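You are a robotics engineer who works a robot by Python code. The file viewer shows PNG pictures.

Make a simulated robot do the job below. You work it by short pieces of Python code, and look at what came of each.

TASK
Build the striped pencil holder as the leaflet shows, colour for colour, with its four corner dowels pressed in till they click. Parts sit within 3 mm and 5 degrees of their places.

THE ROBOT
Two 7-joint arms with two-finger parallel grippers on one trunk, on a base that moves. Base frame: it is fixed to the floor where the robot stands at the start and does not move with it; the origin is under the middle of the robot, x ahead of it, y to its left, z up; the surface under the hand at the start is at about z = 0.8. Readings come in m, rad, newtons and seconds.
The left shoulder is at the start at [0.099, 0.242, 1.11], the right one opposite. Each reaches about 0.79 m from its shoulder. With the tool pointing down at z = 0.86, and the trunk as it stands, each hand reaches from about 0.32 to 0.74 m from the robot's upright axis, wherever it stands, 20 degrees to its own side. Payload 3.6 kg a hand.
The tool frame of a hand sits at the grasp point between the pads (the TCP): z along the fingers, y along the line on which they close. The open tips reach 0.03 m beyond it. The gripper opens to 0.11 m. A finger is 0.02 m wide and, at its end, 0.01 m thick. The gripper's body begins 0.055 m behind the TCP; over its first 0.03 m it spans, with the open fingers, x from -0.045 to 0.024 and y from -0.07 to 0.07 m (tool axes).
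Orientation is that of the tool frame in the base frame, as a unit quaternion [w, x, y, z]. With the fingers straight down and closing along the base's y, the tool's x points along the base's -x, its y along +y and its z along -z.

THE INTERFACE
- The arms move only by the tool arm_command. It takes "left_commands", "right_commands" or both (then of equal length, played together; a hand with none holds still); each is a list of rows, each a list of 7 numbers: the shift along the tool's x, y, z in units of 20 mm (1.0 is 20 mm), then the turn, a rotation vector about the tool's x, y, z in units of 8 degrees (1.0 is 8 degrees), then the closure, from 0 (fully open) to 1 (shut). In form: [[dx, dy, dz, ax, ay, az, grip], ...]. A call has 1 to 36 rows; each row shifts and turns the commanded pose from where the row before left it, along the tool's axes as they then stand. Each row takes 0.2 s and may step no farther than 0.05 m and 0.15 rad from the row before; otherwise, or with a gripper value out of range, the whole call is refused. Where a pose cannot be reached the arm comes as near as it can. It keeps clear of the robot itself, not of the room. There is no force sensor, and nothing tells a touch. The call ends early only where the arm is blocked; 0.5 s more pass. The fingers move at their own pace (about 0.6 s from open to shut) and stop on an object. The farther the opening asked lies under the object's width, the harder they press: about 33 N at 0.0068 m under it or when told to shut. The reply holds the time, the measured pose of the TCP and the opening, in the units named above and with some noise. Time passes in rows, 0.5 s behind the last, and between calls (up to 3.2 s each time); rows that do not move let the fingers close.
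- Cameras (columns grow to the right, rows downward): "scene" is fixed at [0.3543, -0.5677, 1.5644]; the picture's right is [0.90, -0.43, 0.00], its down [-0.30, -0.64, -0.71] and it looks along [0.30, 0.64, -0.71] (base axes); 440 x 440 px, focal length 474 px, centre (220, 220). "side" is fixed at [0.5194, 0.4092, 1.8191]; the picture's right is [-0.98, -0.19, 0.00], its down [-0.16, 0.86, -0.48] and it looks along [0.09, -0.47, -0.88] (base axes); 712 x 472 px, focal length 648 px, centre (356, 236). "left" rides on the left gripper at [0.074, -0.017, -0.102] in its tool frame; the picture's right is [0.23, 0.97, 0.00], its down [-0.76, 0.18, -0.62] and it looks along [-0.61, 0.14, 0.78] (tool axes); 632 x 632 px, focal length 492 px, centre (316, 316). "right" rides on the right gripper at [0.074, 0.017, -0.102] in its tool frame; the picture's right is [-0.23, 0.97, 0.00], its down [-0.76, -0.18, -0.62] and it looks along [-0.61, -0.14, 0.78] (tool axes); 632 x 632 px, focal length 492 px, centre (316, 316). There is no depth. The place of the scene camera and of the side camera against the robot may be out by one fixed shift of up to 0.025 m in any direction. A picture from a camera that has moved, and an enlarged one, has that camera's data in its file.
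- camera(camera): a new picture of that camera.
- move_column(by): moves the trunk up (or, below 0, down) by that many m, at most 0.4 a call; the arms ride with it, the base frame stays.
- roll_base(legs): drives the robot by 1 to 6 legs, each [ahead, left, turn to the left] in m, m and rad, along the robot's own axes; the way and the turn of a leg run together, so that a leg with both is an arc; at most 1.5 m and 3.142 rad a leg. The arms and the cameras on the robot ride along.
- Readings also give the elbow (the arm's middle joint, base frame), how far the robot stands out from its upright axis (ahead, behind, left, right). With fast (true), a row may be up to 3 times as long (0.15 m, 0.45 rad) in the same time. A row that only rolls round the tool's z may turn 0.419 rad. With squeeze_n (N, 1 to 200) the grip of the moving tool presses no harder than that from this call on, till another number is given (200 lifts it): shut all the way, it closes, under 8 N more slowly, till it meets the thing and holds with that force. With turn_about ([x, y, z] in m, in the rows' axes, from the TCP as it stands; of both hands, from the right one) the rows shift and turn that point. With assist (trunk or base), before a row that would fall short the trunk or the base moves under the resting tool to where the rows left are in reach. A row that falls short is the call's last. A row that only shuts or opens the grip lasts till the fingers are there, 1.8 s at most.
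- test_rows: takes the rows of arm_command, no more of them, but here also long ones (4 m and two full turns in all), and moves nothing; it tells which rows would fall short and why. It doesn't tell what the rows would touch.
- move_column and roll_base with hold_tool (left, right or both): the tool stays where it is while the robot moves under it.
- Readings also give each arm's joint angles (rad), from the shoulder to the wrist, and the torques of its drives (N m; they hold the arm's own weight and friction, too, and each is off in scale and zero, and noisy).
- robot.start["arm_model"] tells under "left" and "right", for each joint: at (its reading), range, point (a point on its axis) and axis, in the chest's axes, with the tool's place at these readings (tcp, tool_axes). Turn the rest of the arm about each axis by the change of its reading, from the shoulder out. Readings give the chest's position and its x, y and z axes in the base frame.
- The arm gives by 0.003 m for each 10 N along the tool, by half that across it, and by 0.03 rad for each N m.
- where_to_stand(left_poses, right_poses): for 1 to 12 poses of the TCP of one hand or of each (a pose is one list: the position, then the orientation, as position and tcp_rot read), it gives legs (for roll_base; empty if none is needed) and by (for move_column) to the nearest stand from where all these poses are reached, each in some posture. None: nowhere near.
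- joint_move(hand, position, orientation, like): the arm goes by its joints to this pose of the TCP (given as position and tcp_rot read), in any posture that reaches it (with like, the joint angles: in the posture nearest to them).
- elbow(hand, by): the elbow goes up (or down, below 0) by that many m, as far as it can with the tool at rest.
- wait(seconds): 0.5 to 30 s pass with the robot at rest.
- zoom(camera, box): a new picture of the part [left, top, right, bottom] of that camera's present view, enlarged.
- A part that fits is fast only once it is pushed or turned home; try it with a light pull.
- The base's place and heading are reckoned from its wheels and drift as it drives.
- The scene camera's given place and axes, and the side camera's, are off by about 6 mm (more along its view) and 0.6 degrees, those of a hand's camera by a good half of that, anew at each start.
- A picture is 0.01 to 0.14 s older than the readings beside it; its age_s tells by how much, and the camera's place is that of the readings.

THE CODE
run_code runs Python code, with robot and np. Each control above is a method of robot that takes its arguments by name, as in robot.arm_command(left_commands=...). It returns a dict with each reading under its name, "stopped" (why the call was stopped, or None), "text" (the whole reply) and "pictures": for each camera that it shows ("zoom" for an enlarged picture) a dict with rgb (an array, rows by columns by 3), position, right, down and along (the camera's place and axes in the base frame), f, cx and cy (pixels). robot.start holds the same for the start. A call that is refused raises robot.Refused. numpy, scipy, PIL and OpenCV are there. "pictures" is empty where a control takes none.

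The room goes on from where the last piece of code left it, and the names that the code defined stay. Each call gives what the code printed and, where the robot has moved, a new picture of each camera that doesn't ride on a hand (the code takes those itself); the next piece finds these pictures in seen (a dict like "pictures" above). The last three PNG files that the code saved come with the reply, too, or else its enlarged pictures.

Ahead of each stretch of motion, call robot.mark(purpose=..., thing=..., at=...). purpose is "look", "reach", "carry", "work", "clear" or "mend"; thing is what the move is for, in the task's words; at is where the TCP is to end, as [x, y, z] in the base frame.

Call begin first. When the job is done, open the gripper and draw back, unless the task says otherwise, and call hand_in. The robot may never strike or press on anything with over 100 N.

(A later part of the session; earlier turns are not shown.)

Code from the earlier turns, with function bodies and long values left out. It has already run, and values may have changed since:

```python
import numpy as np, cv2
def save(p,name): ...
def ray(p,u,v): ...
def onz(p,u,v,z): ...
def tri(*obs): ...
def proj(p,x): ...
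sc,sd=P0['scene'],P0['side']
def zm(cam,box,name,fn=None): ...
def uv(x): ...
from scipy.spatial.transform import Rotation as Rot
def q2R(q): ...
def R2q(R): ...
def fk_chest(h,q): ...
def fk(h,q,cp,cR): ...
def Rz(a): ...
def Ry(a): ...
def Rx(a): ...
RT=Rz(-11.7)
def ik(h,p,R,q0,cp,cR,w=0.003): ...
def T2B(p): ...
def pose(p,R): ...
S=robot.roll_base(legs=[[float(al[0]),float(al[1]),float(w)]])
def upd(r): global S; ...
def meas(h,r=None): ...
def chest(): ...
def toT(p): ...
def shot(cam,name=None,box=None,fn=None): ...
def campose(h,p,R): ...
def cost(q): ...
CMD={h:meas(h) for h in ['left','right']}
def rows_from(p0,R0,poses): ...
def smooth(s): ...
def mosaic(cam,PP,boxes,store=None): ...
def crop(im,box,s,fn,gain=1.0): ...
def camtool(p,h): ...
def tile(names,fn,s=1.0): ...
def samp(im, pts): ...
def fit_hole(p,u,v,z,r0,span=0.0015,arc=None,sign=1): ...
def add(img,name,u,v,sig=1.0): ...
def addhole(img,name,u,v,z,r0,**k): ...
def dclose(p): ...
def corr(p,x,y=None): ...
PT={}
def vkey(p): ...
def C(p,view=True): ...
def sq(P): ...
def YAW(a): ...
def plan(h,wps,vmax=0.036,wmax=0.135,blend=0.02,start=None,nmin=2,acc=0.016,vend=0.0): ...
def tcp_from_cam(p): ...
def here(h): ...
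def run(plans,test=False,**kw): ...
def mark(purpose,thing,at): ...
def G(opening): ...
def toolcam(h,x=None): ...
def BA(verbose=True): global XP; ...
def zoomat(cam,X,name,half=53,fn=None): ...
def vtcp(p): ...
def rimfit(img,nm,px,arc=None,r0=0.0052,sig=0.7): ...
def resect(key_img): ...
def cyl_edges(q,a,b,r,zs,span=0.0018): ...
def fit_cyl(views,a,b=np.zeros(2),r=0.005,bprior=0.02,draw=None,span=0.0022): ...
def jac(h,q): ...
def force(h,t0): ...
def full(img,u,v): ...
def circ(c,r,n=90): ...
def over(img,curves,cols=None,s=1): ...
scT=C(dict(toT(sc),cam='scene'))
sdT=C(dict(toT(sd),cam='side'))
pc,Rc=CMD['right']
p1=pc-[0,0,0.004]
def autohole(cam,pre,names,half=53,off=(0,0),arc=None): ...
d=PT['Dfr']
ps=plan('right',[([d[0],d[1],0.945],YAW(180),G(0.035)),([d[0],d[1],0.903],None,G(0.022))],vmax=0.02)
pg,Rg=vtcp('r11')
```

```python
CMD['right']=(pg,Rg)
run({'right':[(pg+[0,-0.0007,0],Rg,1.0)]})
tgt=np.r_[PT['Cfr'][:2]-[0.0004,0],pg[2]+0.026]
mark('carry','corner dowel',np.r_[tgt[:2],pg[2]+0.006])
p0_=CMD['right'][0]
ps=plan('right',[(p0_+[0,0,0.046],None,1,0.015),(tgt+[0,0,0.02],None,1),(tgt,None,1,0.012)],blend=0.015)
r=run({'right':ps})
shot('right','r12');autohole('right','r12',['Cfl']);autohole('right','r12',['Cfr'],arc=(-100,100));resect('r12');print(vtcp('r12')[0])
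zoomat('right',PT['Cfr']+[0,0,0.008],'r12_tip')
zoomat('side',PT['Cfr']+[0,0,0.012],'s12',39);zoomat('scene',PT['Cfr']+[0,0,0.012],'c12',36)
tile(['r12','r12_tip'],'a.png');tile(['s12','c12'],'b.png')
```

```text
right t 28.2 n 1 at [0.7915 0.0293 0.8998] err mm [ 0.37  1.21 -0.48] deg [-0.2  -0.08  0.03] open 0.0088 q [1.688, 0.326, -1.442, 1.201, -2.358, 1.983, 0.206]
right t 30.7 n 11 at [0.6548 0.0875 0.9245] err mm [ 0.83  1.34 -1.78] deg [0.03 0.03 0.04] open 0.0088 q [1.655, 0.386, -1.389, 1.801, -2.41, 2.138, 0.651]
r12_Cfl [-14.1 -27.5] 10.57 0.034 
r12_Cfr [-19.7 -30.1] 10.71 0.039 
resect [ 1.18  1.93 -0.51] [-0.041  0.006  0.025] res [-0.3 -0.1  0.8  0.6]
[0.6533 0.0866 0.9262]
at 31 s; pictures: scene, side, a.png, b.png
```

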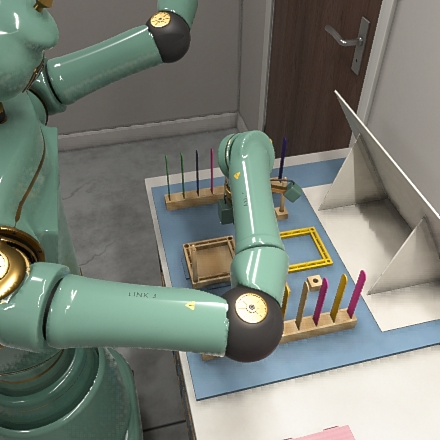

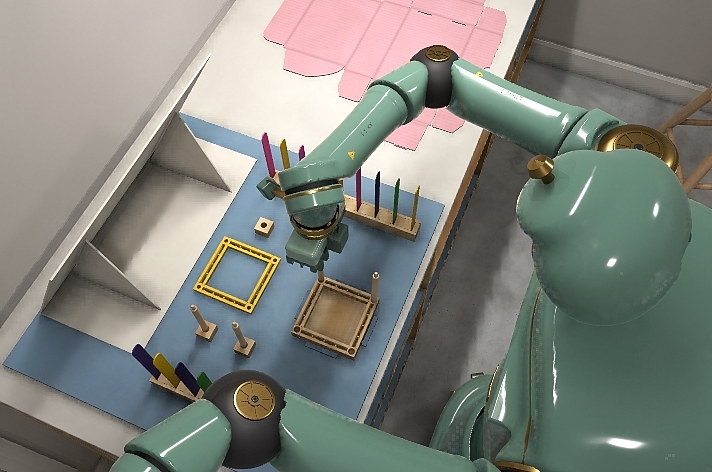

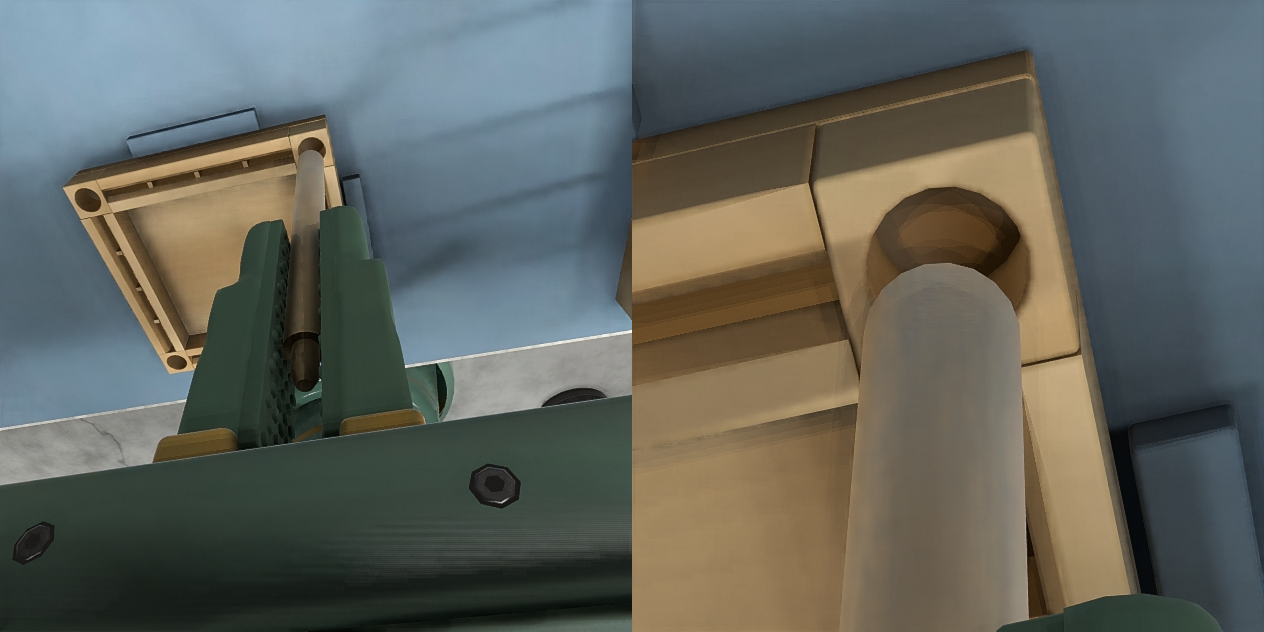

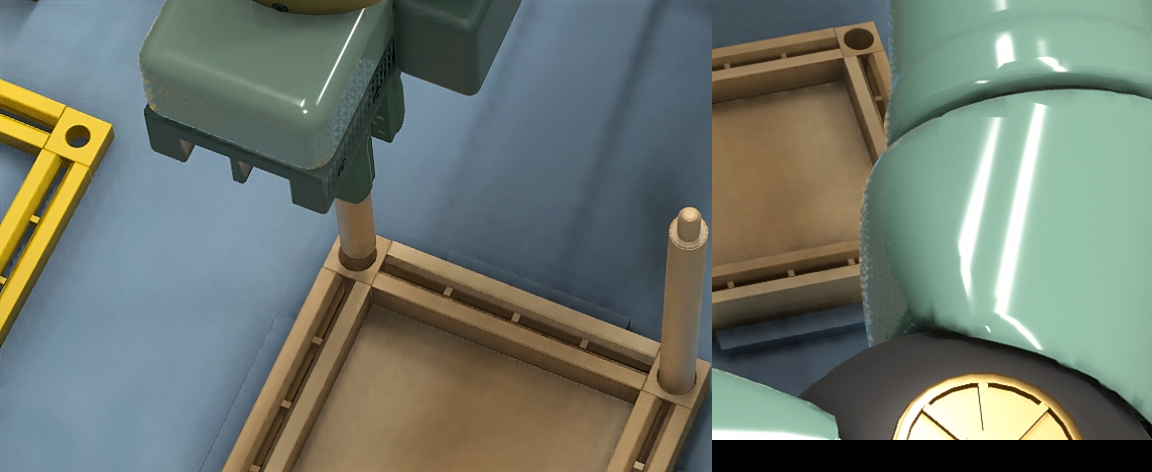

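```python
autohole('right','r12',['Cnl']);resect('r12');print(vtcp('r12')[0])
a,b=fit_cyl({'r12_tip':(0.84,0.875),'s12':(0.838,0.862)},PT['Cfr'][:2].copy(),bprior=0.004,draw='a.png')
print('off mm',(a-PT['Cfr'][:2])*1e3)
zoomat('scene',PT['Cnr']+[0,0,0.06],'c12b',36);zoomat('side',PT['Cnr']+[0,0,0.05],'s12b',39)
cur=[circ(PT['Cnr']+[0,0,z],r) for z,r in[(0.105,0.0018),(0.095,0.005),(0,0.0053)]]
tile([over('c12b',cur,s=2)[100:800,250:650],over('s12b',cur,s=2)[150:800,500:950]],'b.png',1.3)
```

```text
r12_Cnl [ 1.9 -1.5] 10.6 0.037 
resect [ 1.25  1.84 -0.59] [-0.091 -0.023  0.061] res [ 0.5 -0.2  0.6 -0.1 -0.9  0.5]
[0.6533 0.0866 0.9262]
axis at 0.825 [0.6535 0.0867] slope deg [0.22 0.09] dia 9.97 {'r12_tip': 0.016, 's12': 0.048}
off mm [-0.8422  0.5371]
at 31 s; pictures: a.png, b.png
```

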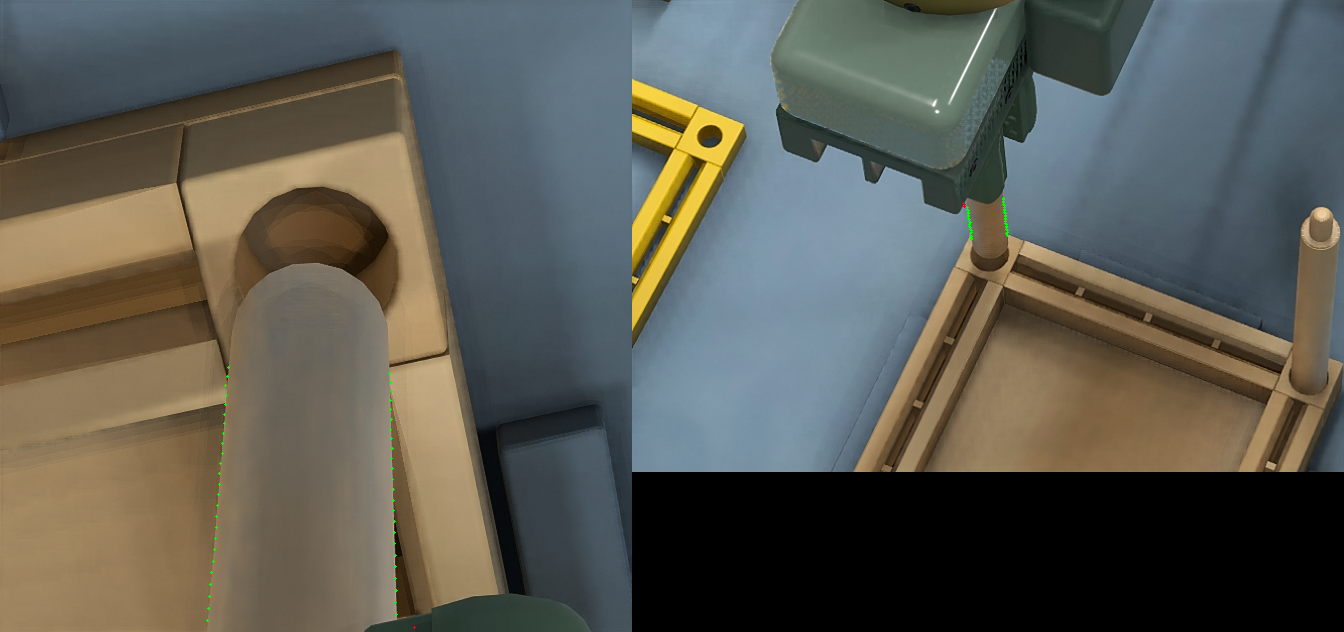

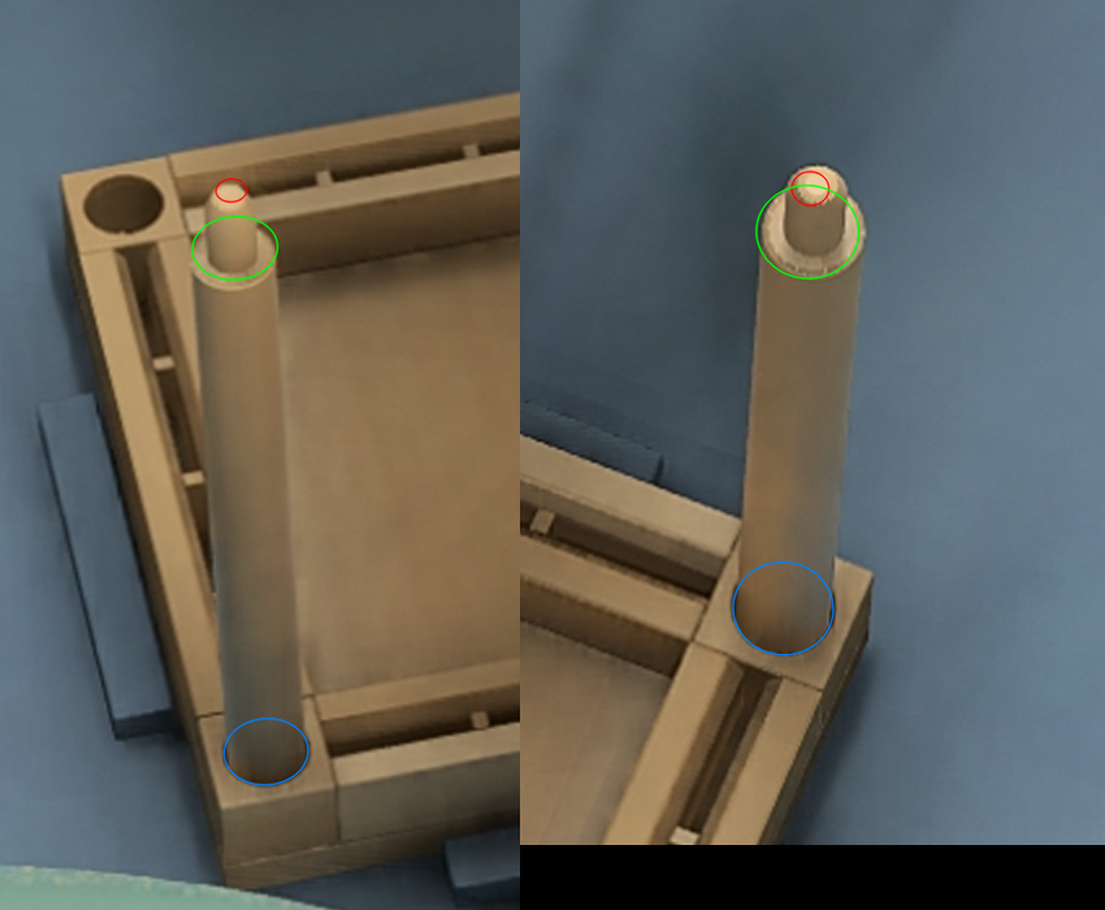

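```python
def press(h,img,hole,a,zseat,tag,over_=0.008):
    p6,R6=vtcp(img);CMD[h]=(p6,R6);t0=S[h+'_joint torques']
    xy=p6[:2]+PT[hole][:2]-a
    mark('work','corner dowel',np.r_[xy,zseat])
    ps=plan(h,[(np.r_[xy,zseat+0.014],None,1,0.006),(np.r_[xy,zseat-over_],None,1,0.005)],blend=0.002)
    r=run({h:ps}); print('F',force(h,t0))
    return t0
shot('right','r12_top',[255,320,361,426])
t0=press('right','r12','Cfr',a,0.9065,'r13')
shot('right','r13_top',[255,320,361,426]);autohole('right','r13',['Cfl','Cnl']);resect('r13_top');print(vtcp('r13_top')[0])
zoomat('right',PT['Cfr']+[0,0,0.008],'r13_tip')
tile(['r13_tip','r12_top','r13_top'],'a.png')
```

```text
right t 32.3 n 6 at [0.6545 0.0861 0.9058] err mm [0.36 0.04 7.25] deg [-0.13 -0.15  0.02] open 0.0088 q [1.618, 0.389, -1.408, 1.792, -2.431, 2.1, 0.661]
F [  3.3653   4.4973 -24.1898]
r13_Cfl [-2.6 -7.7] 10.68 0.042 
r13_Cnl [-2.5 -1.3] 10.68 0.042 
resect [-0.25  0.39  0.71] [ 0.047  0.033 -0.065] res [-0.5  0.5  0.7 -0.7]
[0.6539 0.0864 0.9054]
at 32 s; pictures: scene, side, a.png
```

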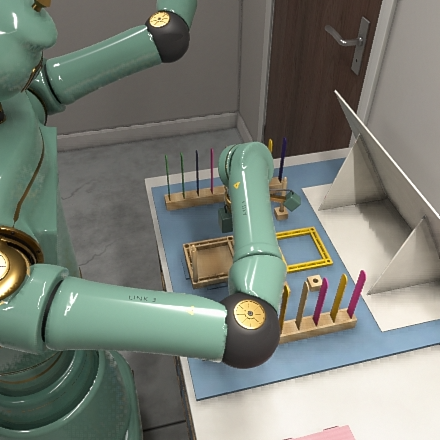

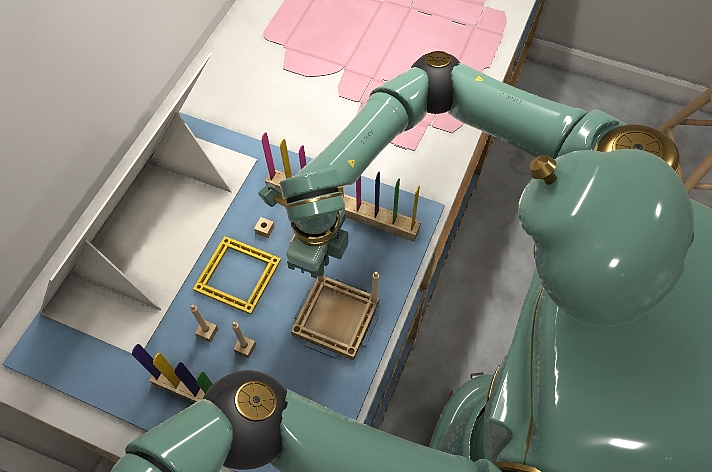

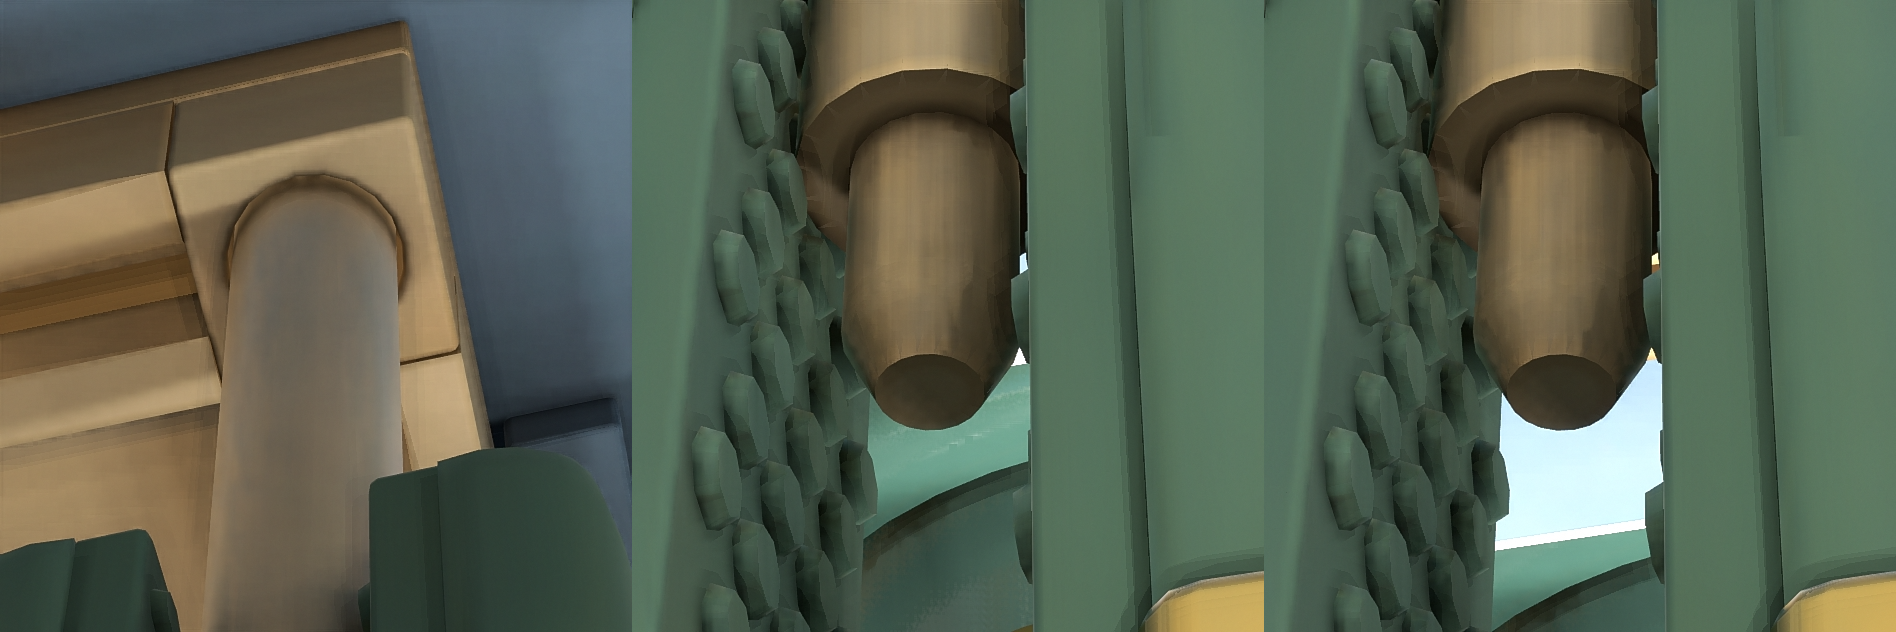

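```python
def basecheck(names=('Cfl','Cnl'),cam='side'):
    for nm in names:
        p=zoomat(cam,PT[nm],'t',39 if cam=='side' else 36);q=C(p);px=proj(q,PT[nm]);px2,r,e=fit_hole(q,*px,PT[nm][2],0.0053,span=0.002)
        print(cam,nm,((onz(q,*px2,PT[nm][2])-PT[nm])*1e3).round(2),round(r*2000,2),round(e,3))
pc,Rc=CMD['right']
zoomat('side',PT['Cfr']+[0,0,0.012],'s13',39);zoomat('scene',PT['Cnr'],'c13',36)
ps=[(pc+[0,0,z],Rc,1) for z in(0.005,0.009,0.012)]
r=run({'right':ps}); print('F',force('right',t0))
zoomat('right',PT['Cfr']+[0,0,0.008],'r14_tip');shot('right','r14_top',[255,320,361,426])
zoomat('side',PT['Cfr']+[0,0,0.012],'s14',39);zoomat('scene',PT['Cnr'],'c14',36)
basecheck()
tile(['r13_tip','r14_tip','r14_top'],'a.png');tile(['s13','s14'],'b.png');tile(['c13','c14'],'c.png',1.5)
```

```text
right t 33.3 n 3 at [0.6559 0.0885 0.9092] err mm [ 1.74  2.38 -1.31] deg [-0.06 -0.23 -0.09] open 0.0088 q [1.628, 0.387, -1.405, 1.798, -2.424, 2.107, 0.661]
F [0.2058 1.1025 2.0743]
side Cfl [ 0.9  -0.47  0.  ] 10.6 0.067
side Cnl [ 0.47 -0.22  0.  ] 10.7 0.056
at 33 s; pictures: scene, side, a.png, b.png, c.png
```

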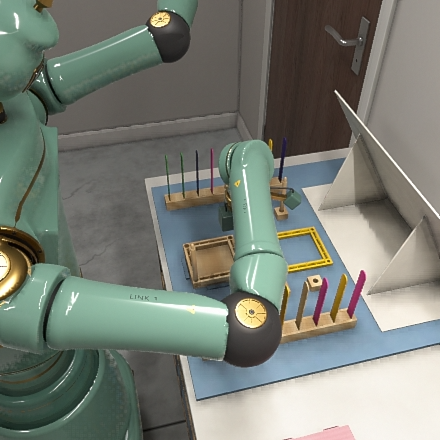

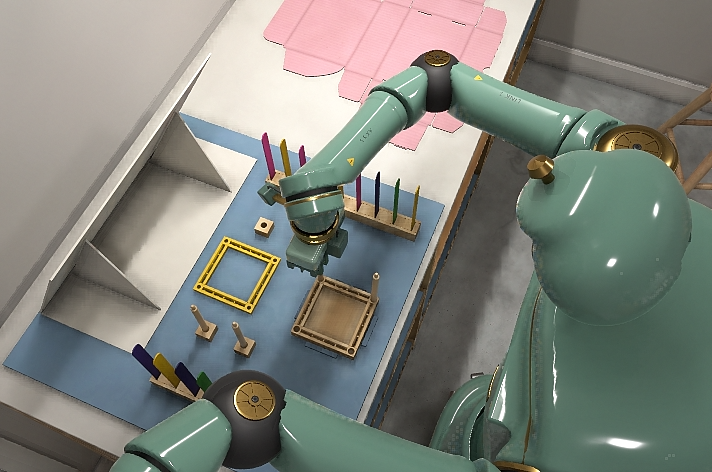

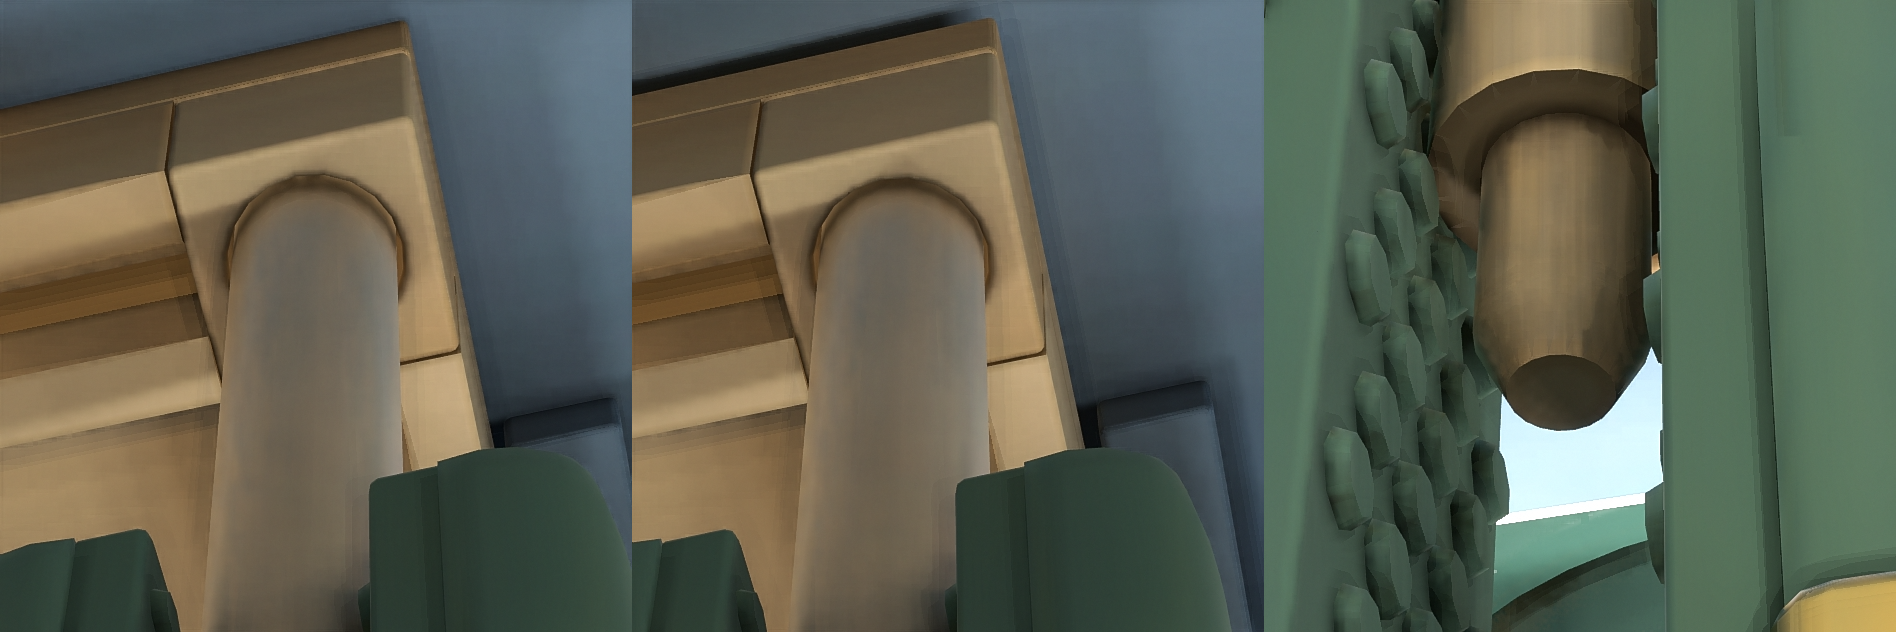

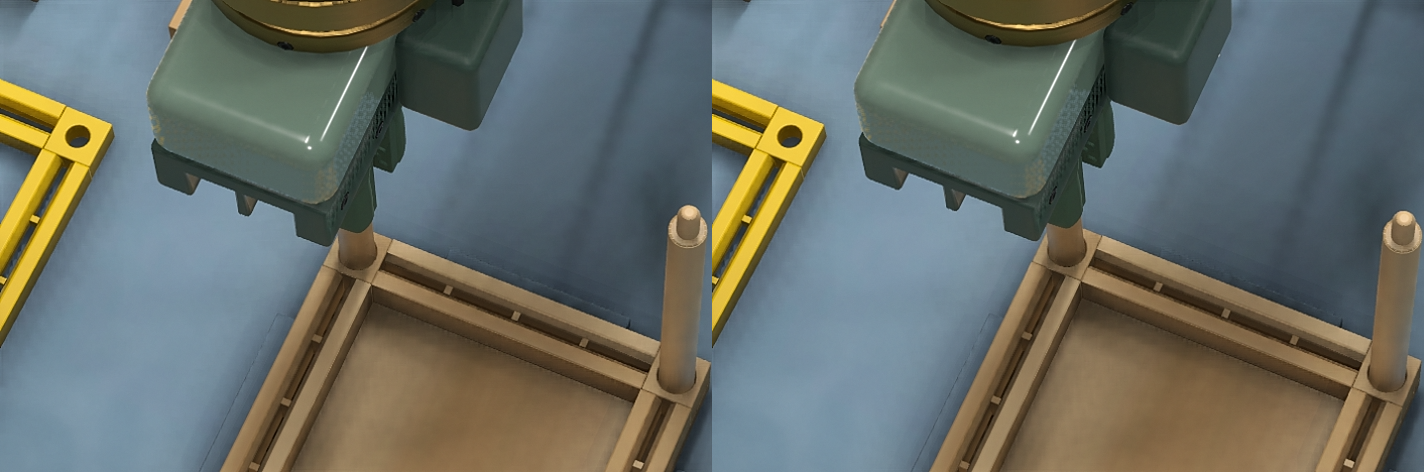

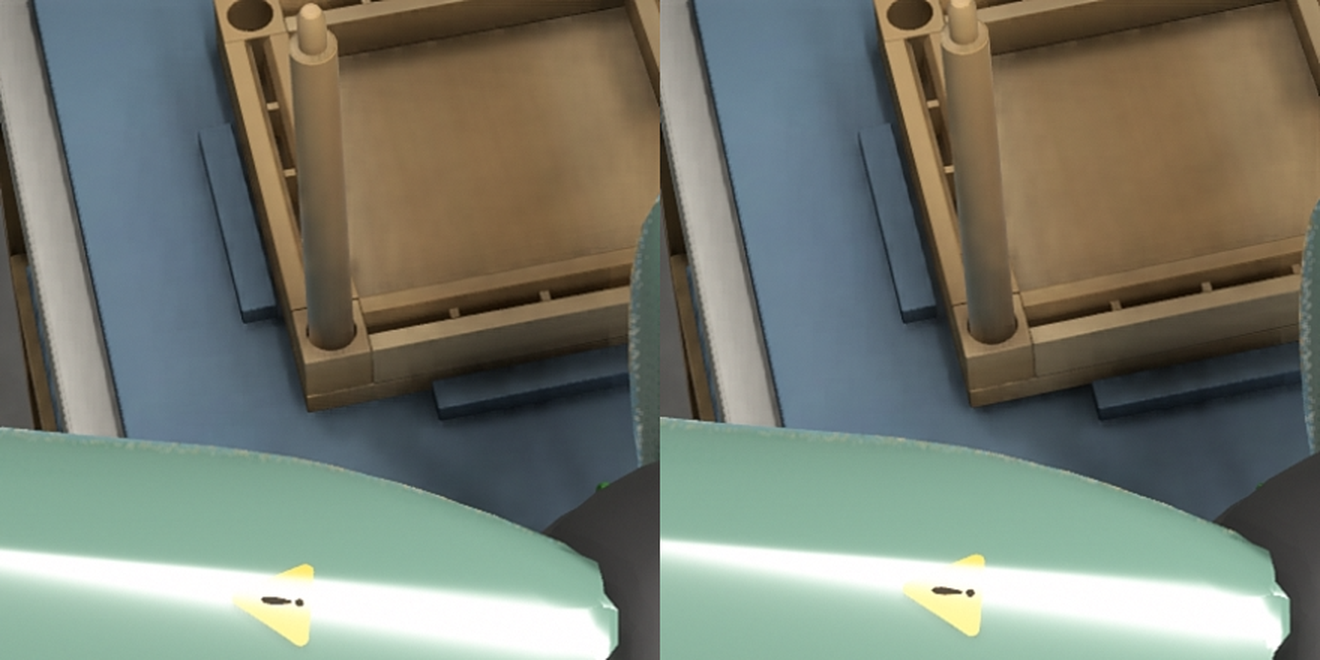

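```python
pc,Rc=CMD['right']
mark('clear','corner dowel',[0.70,-0.07,1.03])
p1=pc-[0.0004,0.0005,0.0055]
run({'right':[(p1,Rc,1),(p1,Rc,G(0.03))]})
ps=plan('right',[(np.r_[p1[:2],0.99],None,G(0.035),0.025),([0.70,-0.06,1.03],YAW(180),G(0.035))],blend=0.025)
run({'right':ps})
shot('right','r15',fn='a.png')
cp,cR=chest()
q0=np.array(S['left_joint angles']);qr=np.array([1.95,0.35,-1.42,1.4,-2.35,2.25,0.2])
pT=np.array([0.72,0.26,1.03])
import itertools
for sg in itertools.product([1,-1],repeat=4):
    seed=qr*np.array([1,1,sg[0],1,sg[1],sg[2],sg[3]])
    p,R,pts=fk('left',seed,cp,cR)
    if R[2,2]<-0.9: print(sg,p,R[:,0],R[:,2],pts[3])
```

```text
right t 34.0 n 2 at [0.6555 0.0869 0.9055] err mm [1.7  1.35 0.5 ] deg [ 0.03 -0.11  0.07] open 0.0301 q [1.618, 0.389, -1.408, 1.796, -2.428, 2.098, 0.665]
right t 36.5 n 10 at [ 0.7005 -0.0586  1.0304] err mm [0.53 1.4  0.38] deg [ 0.1  -0.17  0.19] open 0.0347 q [1.932, 0.717, -1.414, 1.707, -2.246, 2.257, 0.197]
(1, 1, 1, 1) [0.747  0.2403 1.0404] [ 0.9961 -0.0491  0.0721] [ 0.074   0.0376 -0.9965] [0.5742 0.4657 1.1622]
(1, 1, 1, -1) [0.747  0.2403 1.0404] [ 0.8995 -0.4339  0.0505] [ 0.074   0.0376 -0.9965] [0.5742 0.4657 1.1622]
(1, -1, -1, 1) [0.7563 0.2457 1.0416] [0.0757 0.9943 0.0752] [ 0.1226  0.0656 -0.9902] [0.5742 0.4657 1.1622]
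(1, -1, -1, -1) [0.7563 0.2457 1.0417] [0.4551 0.883  0.1148] [ 0.1226  0.0656 -0.9902] [0.5742 0.4657 1.1622]
at 36 s; pictures: scene, side, a.png
```

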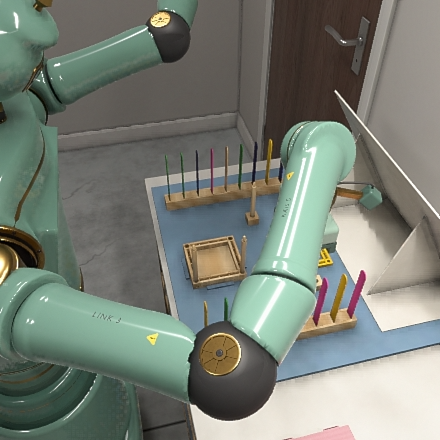

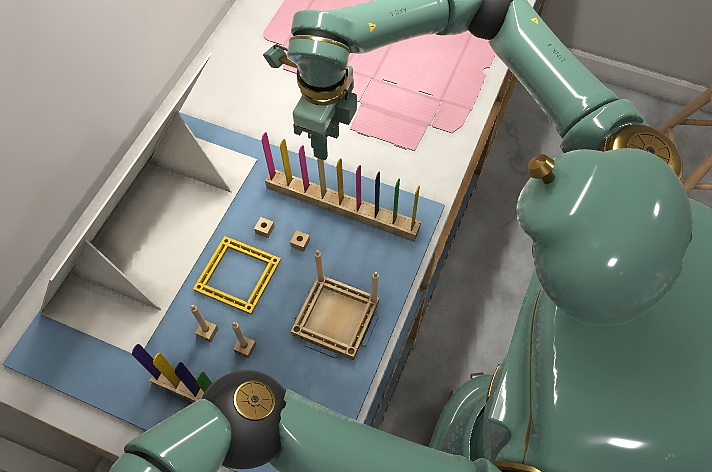

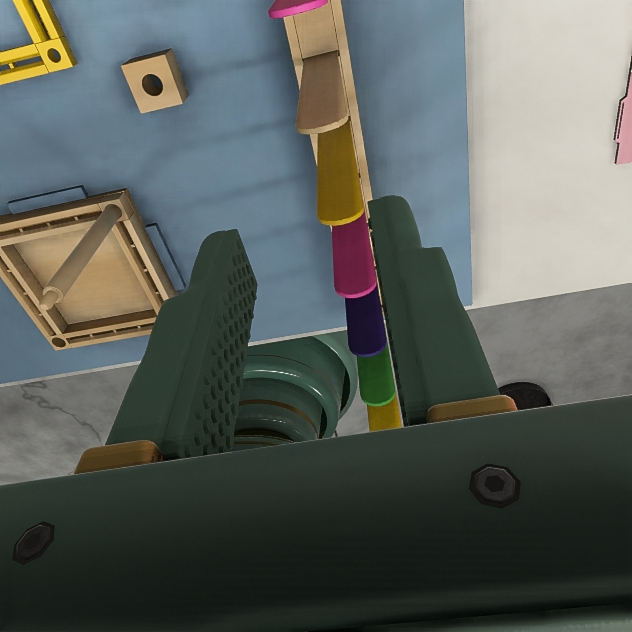

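```python
pT=np.array([0.72,0.30,1.10])
qT,e=ik('left',pT,YAW(180),np.array([2.05,0.4,-1.42,1.4,-2.3,2.3,0.1]),cp,cR);print(qT,e)
for s_ in np.linspace(0,1,11):
    q=q0+(qT-q0)*s_;p,R,pts=fk('left',q,cp,cR);print(round(s_,1),'tcp',p.round(3),'z',R[:,2].round(2),'cam',(p+R@[0.09,-0.017,-0.11]).round(3),'elb',pts[3].round(3),'wr',pts[5].round(3))
CMD['left']=here('left');print(CMD['left'])
for sgn in(1,-1):
    ps=plan('left',[([0.68,0.48,1.10],YAW(90*sgn),0),(pT,YAW(179.9*sgn),0)],blend=0.03);run({'left':ps},test=True)
```

```text
[ 2.0857  0.5128 -1.4305  1.4559 -2.2476  2.3975  0.0897] 6.149379537807299e-06
0.0 tcp [0.645 0.658 1.099] z [-0.  0. -1.] cam [0.555 0.641 1.209] elb [0.579 0.395 1.189] wr [0.645 0.658 1.289]
0.1 tcp [0.562 0.69  1.183] z [-0.25  0.24 -0.94] cam [0.506 0.631 1.3  ] elb [0.576 0.409 1.198] wr [0.61  0.646 1.361]
0.2 tcp [0.481 0.676 1.273] z [-0.52  0.33 -0.79] cam [0.469 0.584 1.381] elb [0.572 0.422 1.205] wr [0.58  0.613 1.422]
0.3 tcp [0.418 0.616 1.352] z [-0.74  0.27 -0.61] cam [0.455 0.51  1.441] elb [0.569 0.433 1.211] wr [0.56  0.565 1.468]
0.4 tcp [0.385 0.521 1.406] z [-0.88  0.07 -0.48] cam [0.467 0.424 1.472] elb [0.565 0.444 1.215] wr [0.552 0.508 1.497]
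0.5 tcp [0.39  0.411 1.425] z [-0.88 -0.19 -0.43] cam [0.506 0.342 1.472] elb [0.563 0.453 1.217] wr [0.558 0.447 1.506]
0.6 tcp [0.431 0.31  1.404] z [-0.77 -0.42 -0.48] cam [0.564 0.279 1.445] elb [0.56  0.463 1.216] wr [0.577 0.389 1.496]
0.7 tcp [0.499 0.239 1.349] z [-0.57 -0.54 -0.62] cam [0.633 0.245 1.397] elb [0.558 0.474 1.214] wr [0.607 0.341 1.466]
0.8 tcp [0.58  0.212 1.269] z [-0.34 -0.5  -0.79] cam [0.703 0.243 1.336] elb [0.555 0.486 1.21 ] wr [0.644 0.308 1.42 ]
0.9 tcp [0.658 0.235 1.182] z [-0.14 -0.31 -0.94] cam [0.764 0.269 1.272] elb [0.552 0.499 1.204] wr [0.684 0.294 1.36 ]
1.0 tcp [0.72 0.3  1.1 ] z [ 0.  0. -1.] cam [0.81  0.317 1.21 ] elb [0.548 0.514 1.197] wr [0.72 0.3  1.29]
(array([0.6463, 0.6572, 1.0988]), array([[-1.    ,  0.0001, -0.001 ],
       [ 0.0001,  1.    , -0.0001],
       [ 0.001 , -0.0001, -1.    ]]))
test: left hand would fall short: row 11, 12, 13, 14, 15, 16, 17, 18, 19, 20, 21, 22, 23, 24, 25 (row 11: joint 2, 6 at its end (1 is at the shoulder); short by 0.008 m and 0.07 rad; another posture of the arm reaches the last pose; with assist the robot looks for a place from which the rows are in reach) 26
test: left hand would fall short: row 18, 19, 20, 21, 22, 23, 24 (row 18: joint 2, 3 at its end (1 is at the shoulder); short by 0.01 m and 0.07 rad; another posture of the arm reaches the last pose; with assist the robot looks for a place from which the rows are in reach) 26
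at 36 s; pictures: scene, side
```

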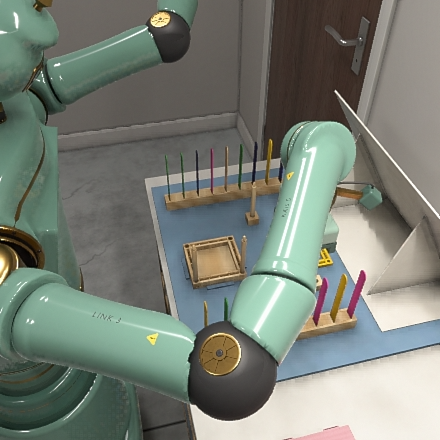

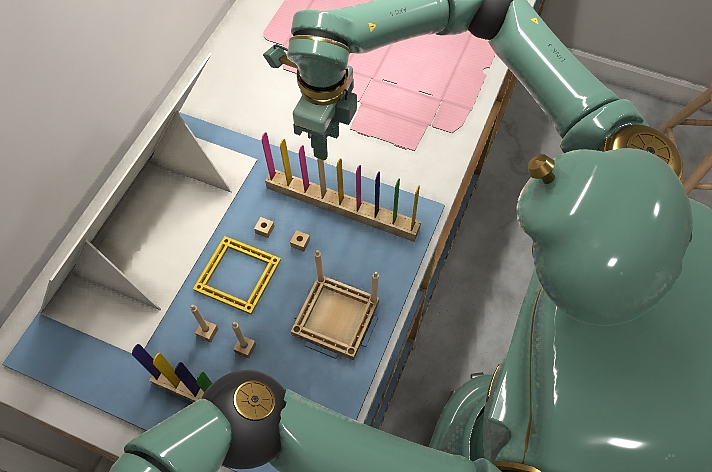

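```python
pT=np.array([0.67,0.35,1.11])
qT,e=ik('left',pT,YAW(180),qT,cp,cR);print(qT,e)
mark('reach','corner dowel',np.r_[PT['Dnl'][:2],0.903])
try:
    r=upd(robot.joint_move(hand='left',position=[float(x) for x in T2B(pT)],orientation=R2q(RT@YAW(180)),like=[float(x) for x in qT])); print(r['text'])
    CMD['left']=(pT,YAW(180)); print(here('left')); shot('left','l1',fn='a.png')
except robot.Refused as e: print('refused',e)
```

```text
[ 2.1197  0.7224 -1.4038  1.7051 -2.2136  2.4588  0.1045] 1.968677268655912e-05
time_s: 42.6
left_position: [0.7282, 0.2071, 1.1094]
left_tcp_rot: [-0.002, 0.995, -0.103, -0.002]
left_opening: 0.1101
left_joint angles: [2.171, 0.726, -1.457, 1.703, -2.149, 2.416, 0.126]
left_joint torques: [13.95, -0.33, 7.0, -2.48, 0.14, -0.22, 0.04]
left_elbow: [0.6187, 0.4556, 1.2027]
right_position: [0.6742, -0.1997, 1.0297]
right_tcp_rot: [0.001, 0.995, -0.104, 0.002]
right_opening: 0.0347
right_joint angles: [1.943, 0.717, -1.412, 1.71, -2.244, 2.267, 0.204]
right_joint torques: [16.21, 1.22, 10.31, -1.24, -0.11, -0.1, 0.17]
right_elbow: [0.4594, -0.3825, 1.1462]
trunk travel left (down, up): [-0.227, 0.536]
robot x, y, heading: [0.2064, 0.1078, -0.207]
stands out: [0.623, 0.289, 0.496, 0.494]
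chest position: [0.2824, 0.0895, 1.1109]
chest axes: [[0.9542, -0.1983, -0.2241], [0.2035, 0.9791, -0.0001], [0.2194, -0.0455, 0.9746]]
(array([0.6704, 0.3507, 1.1088]), array([[ 1.    , -0.0011, -0.0039],
       [-0.0011, -1.    ,  0.0017],
       [-0.0039, -0.0017, -1.    ]]))
at 43 s; pictures: scene, side, a.png
```

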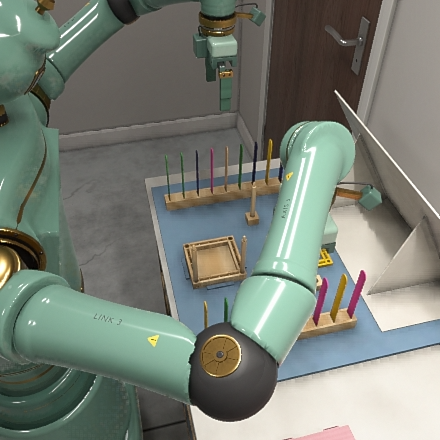

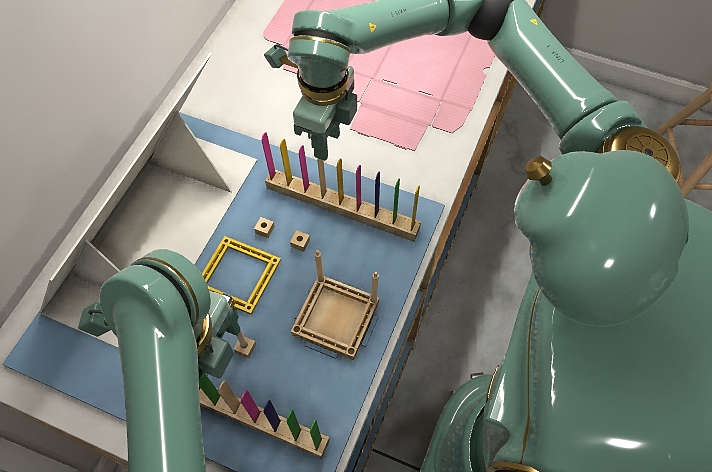

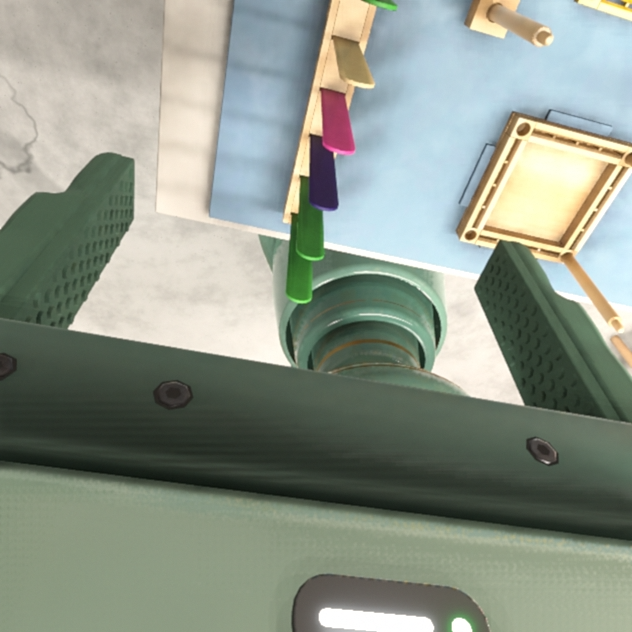

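```python
basecheck(('Cfl','Cnl'),'side');basecheck(('Cfl',),'scene')
for k_ in ['fl','nl']: PT['E'+k_]=PT['C'+k_].copy()
def autohole(cam,pre,names,half=None,off=(0,0),arc=None,r0=None):
    half=half or dict(left=53,right=53,side=39,scene=36)[cam]
    for nm in names:
        im=pre+'_'+nm; p=zoomat(cam,PT[nm],im,half); q=C(p); px=proj(q,PT[nm])+off
        r_=r0 or (0.0035 if nm[0] in 'FG' else 0.0053); best=None
        for o in [(0,0),(0,20),(0,-20),(20,0),(-20,0),(20,20),(-20,-20),(20,-20),(-20,20)]:
            px2,r,e=fit_hole(q,*(px+o),PT[nm][2],r_,span=0.0015,arc=arc)
            sc_=e+abs(r-r_)*300
            if best is None or sc_<best[0]: best=(sc_,px2,r,e)
            if sc_<0.1: break
        sc_,px2,r,e=best
        print(im,(px2-px).round(1),round(r*2000,2),round(e,3),'' if sc_<0.2 else 'REJ')
        if sc_<0.2: add(im,nm,*px2,0.7 if arc is None else 1.5)
autohole('side','s16',['Efl','Enl']);autohole('scene','c16',['Efl']);autohole('left','l1',['Efl','Enl'])
zoomat('left',PT['Dnl']-[0,0,0.03],'l1_D');zoomat('left',PT['Cnr']+[0,0,0.09],'l1_T')
zoomat('side',PT['Cnr']+[0.048,0,0.08],'s16_T',39);zoomat('scene',PT['Cnr']+[0.048,0,0.07],'c16_T',36)
tile(['l1_Efl','l1_D','l1_T'],'a.png');tile(['s16_T','c16_T'],'b.png',1.5)
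shot('scene','c16_rackL1',[155,135,235,215]);shot('scene','c16_rackL2',[215,130,295,210]);shot('left','l1_rack',[270,20,400,150]);shot('left','l1_rack2',[240,165,390,315])
tile(['c16_rackL1','c16_rackL2','l1_rack2'],'c.png')
```

```text
side Cfl [ 0.63 -0.36  0.  ] 10.54 0.066
side Cnl [ 0.66 -0.49  0.  ] 10.59 0.061
scene Cfl [ 0.5  -0.36  0.  ] 10.19 0.086
s16_Efl [-1.6 -2. ] 10.54 0.06 
s16_Enl [-1.6 -2.6] 10.59 0.062 
c16_Efl [1.6 0.5] 10.18 0.087 
l1_Efl [ -7.5 -13.4] 10.52 0.031 
l1_Enl [ -7.  -14.5] 10.46 0.04
at 43 s; pictures: a.png, b.png, c.png
```

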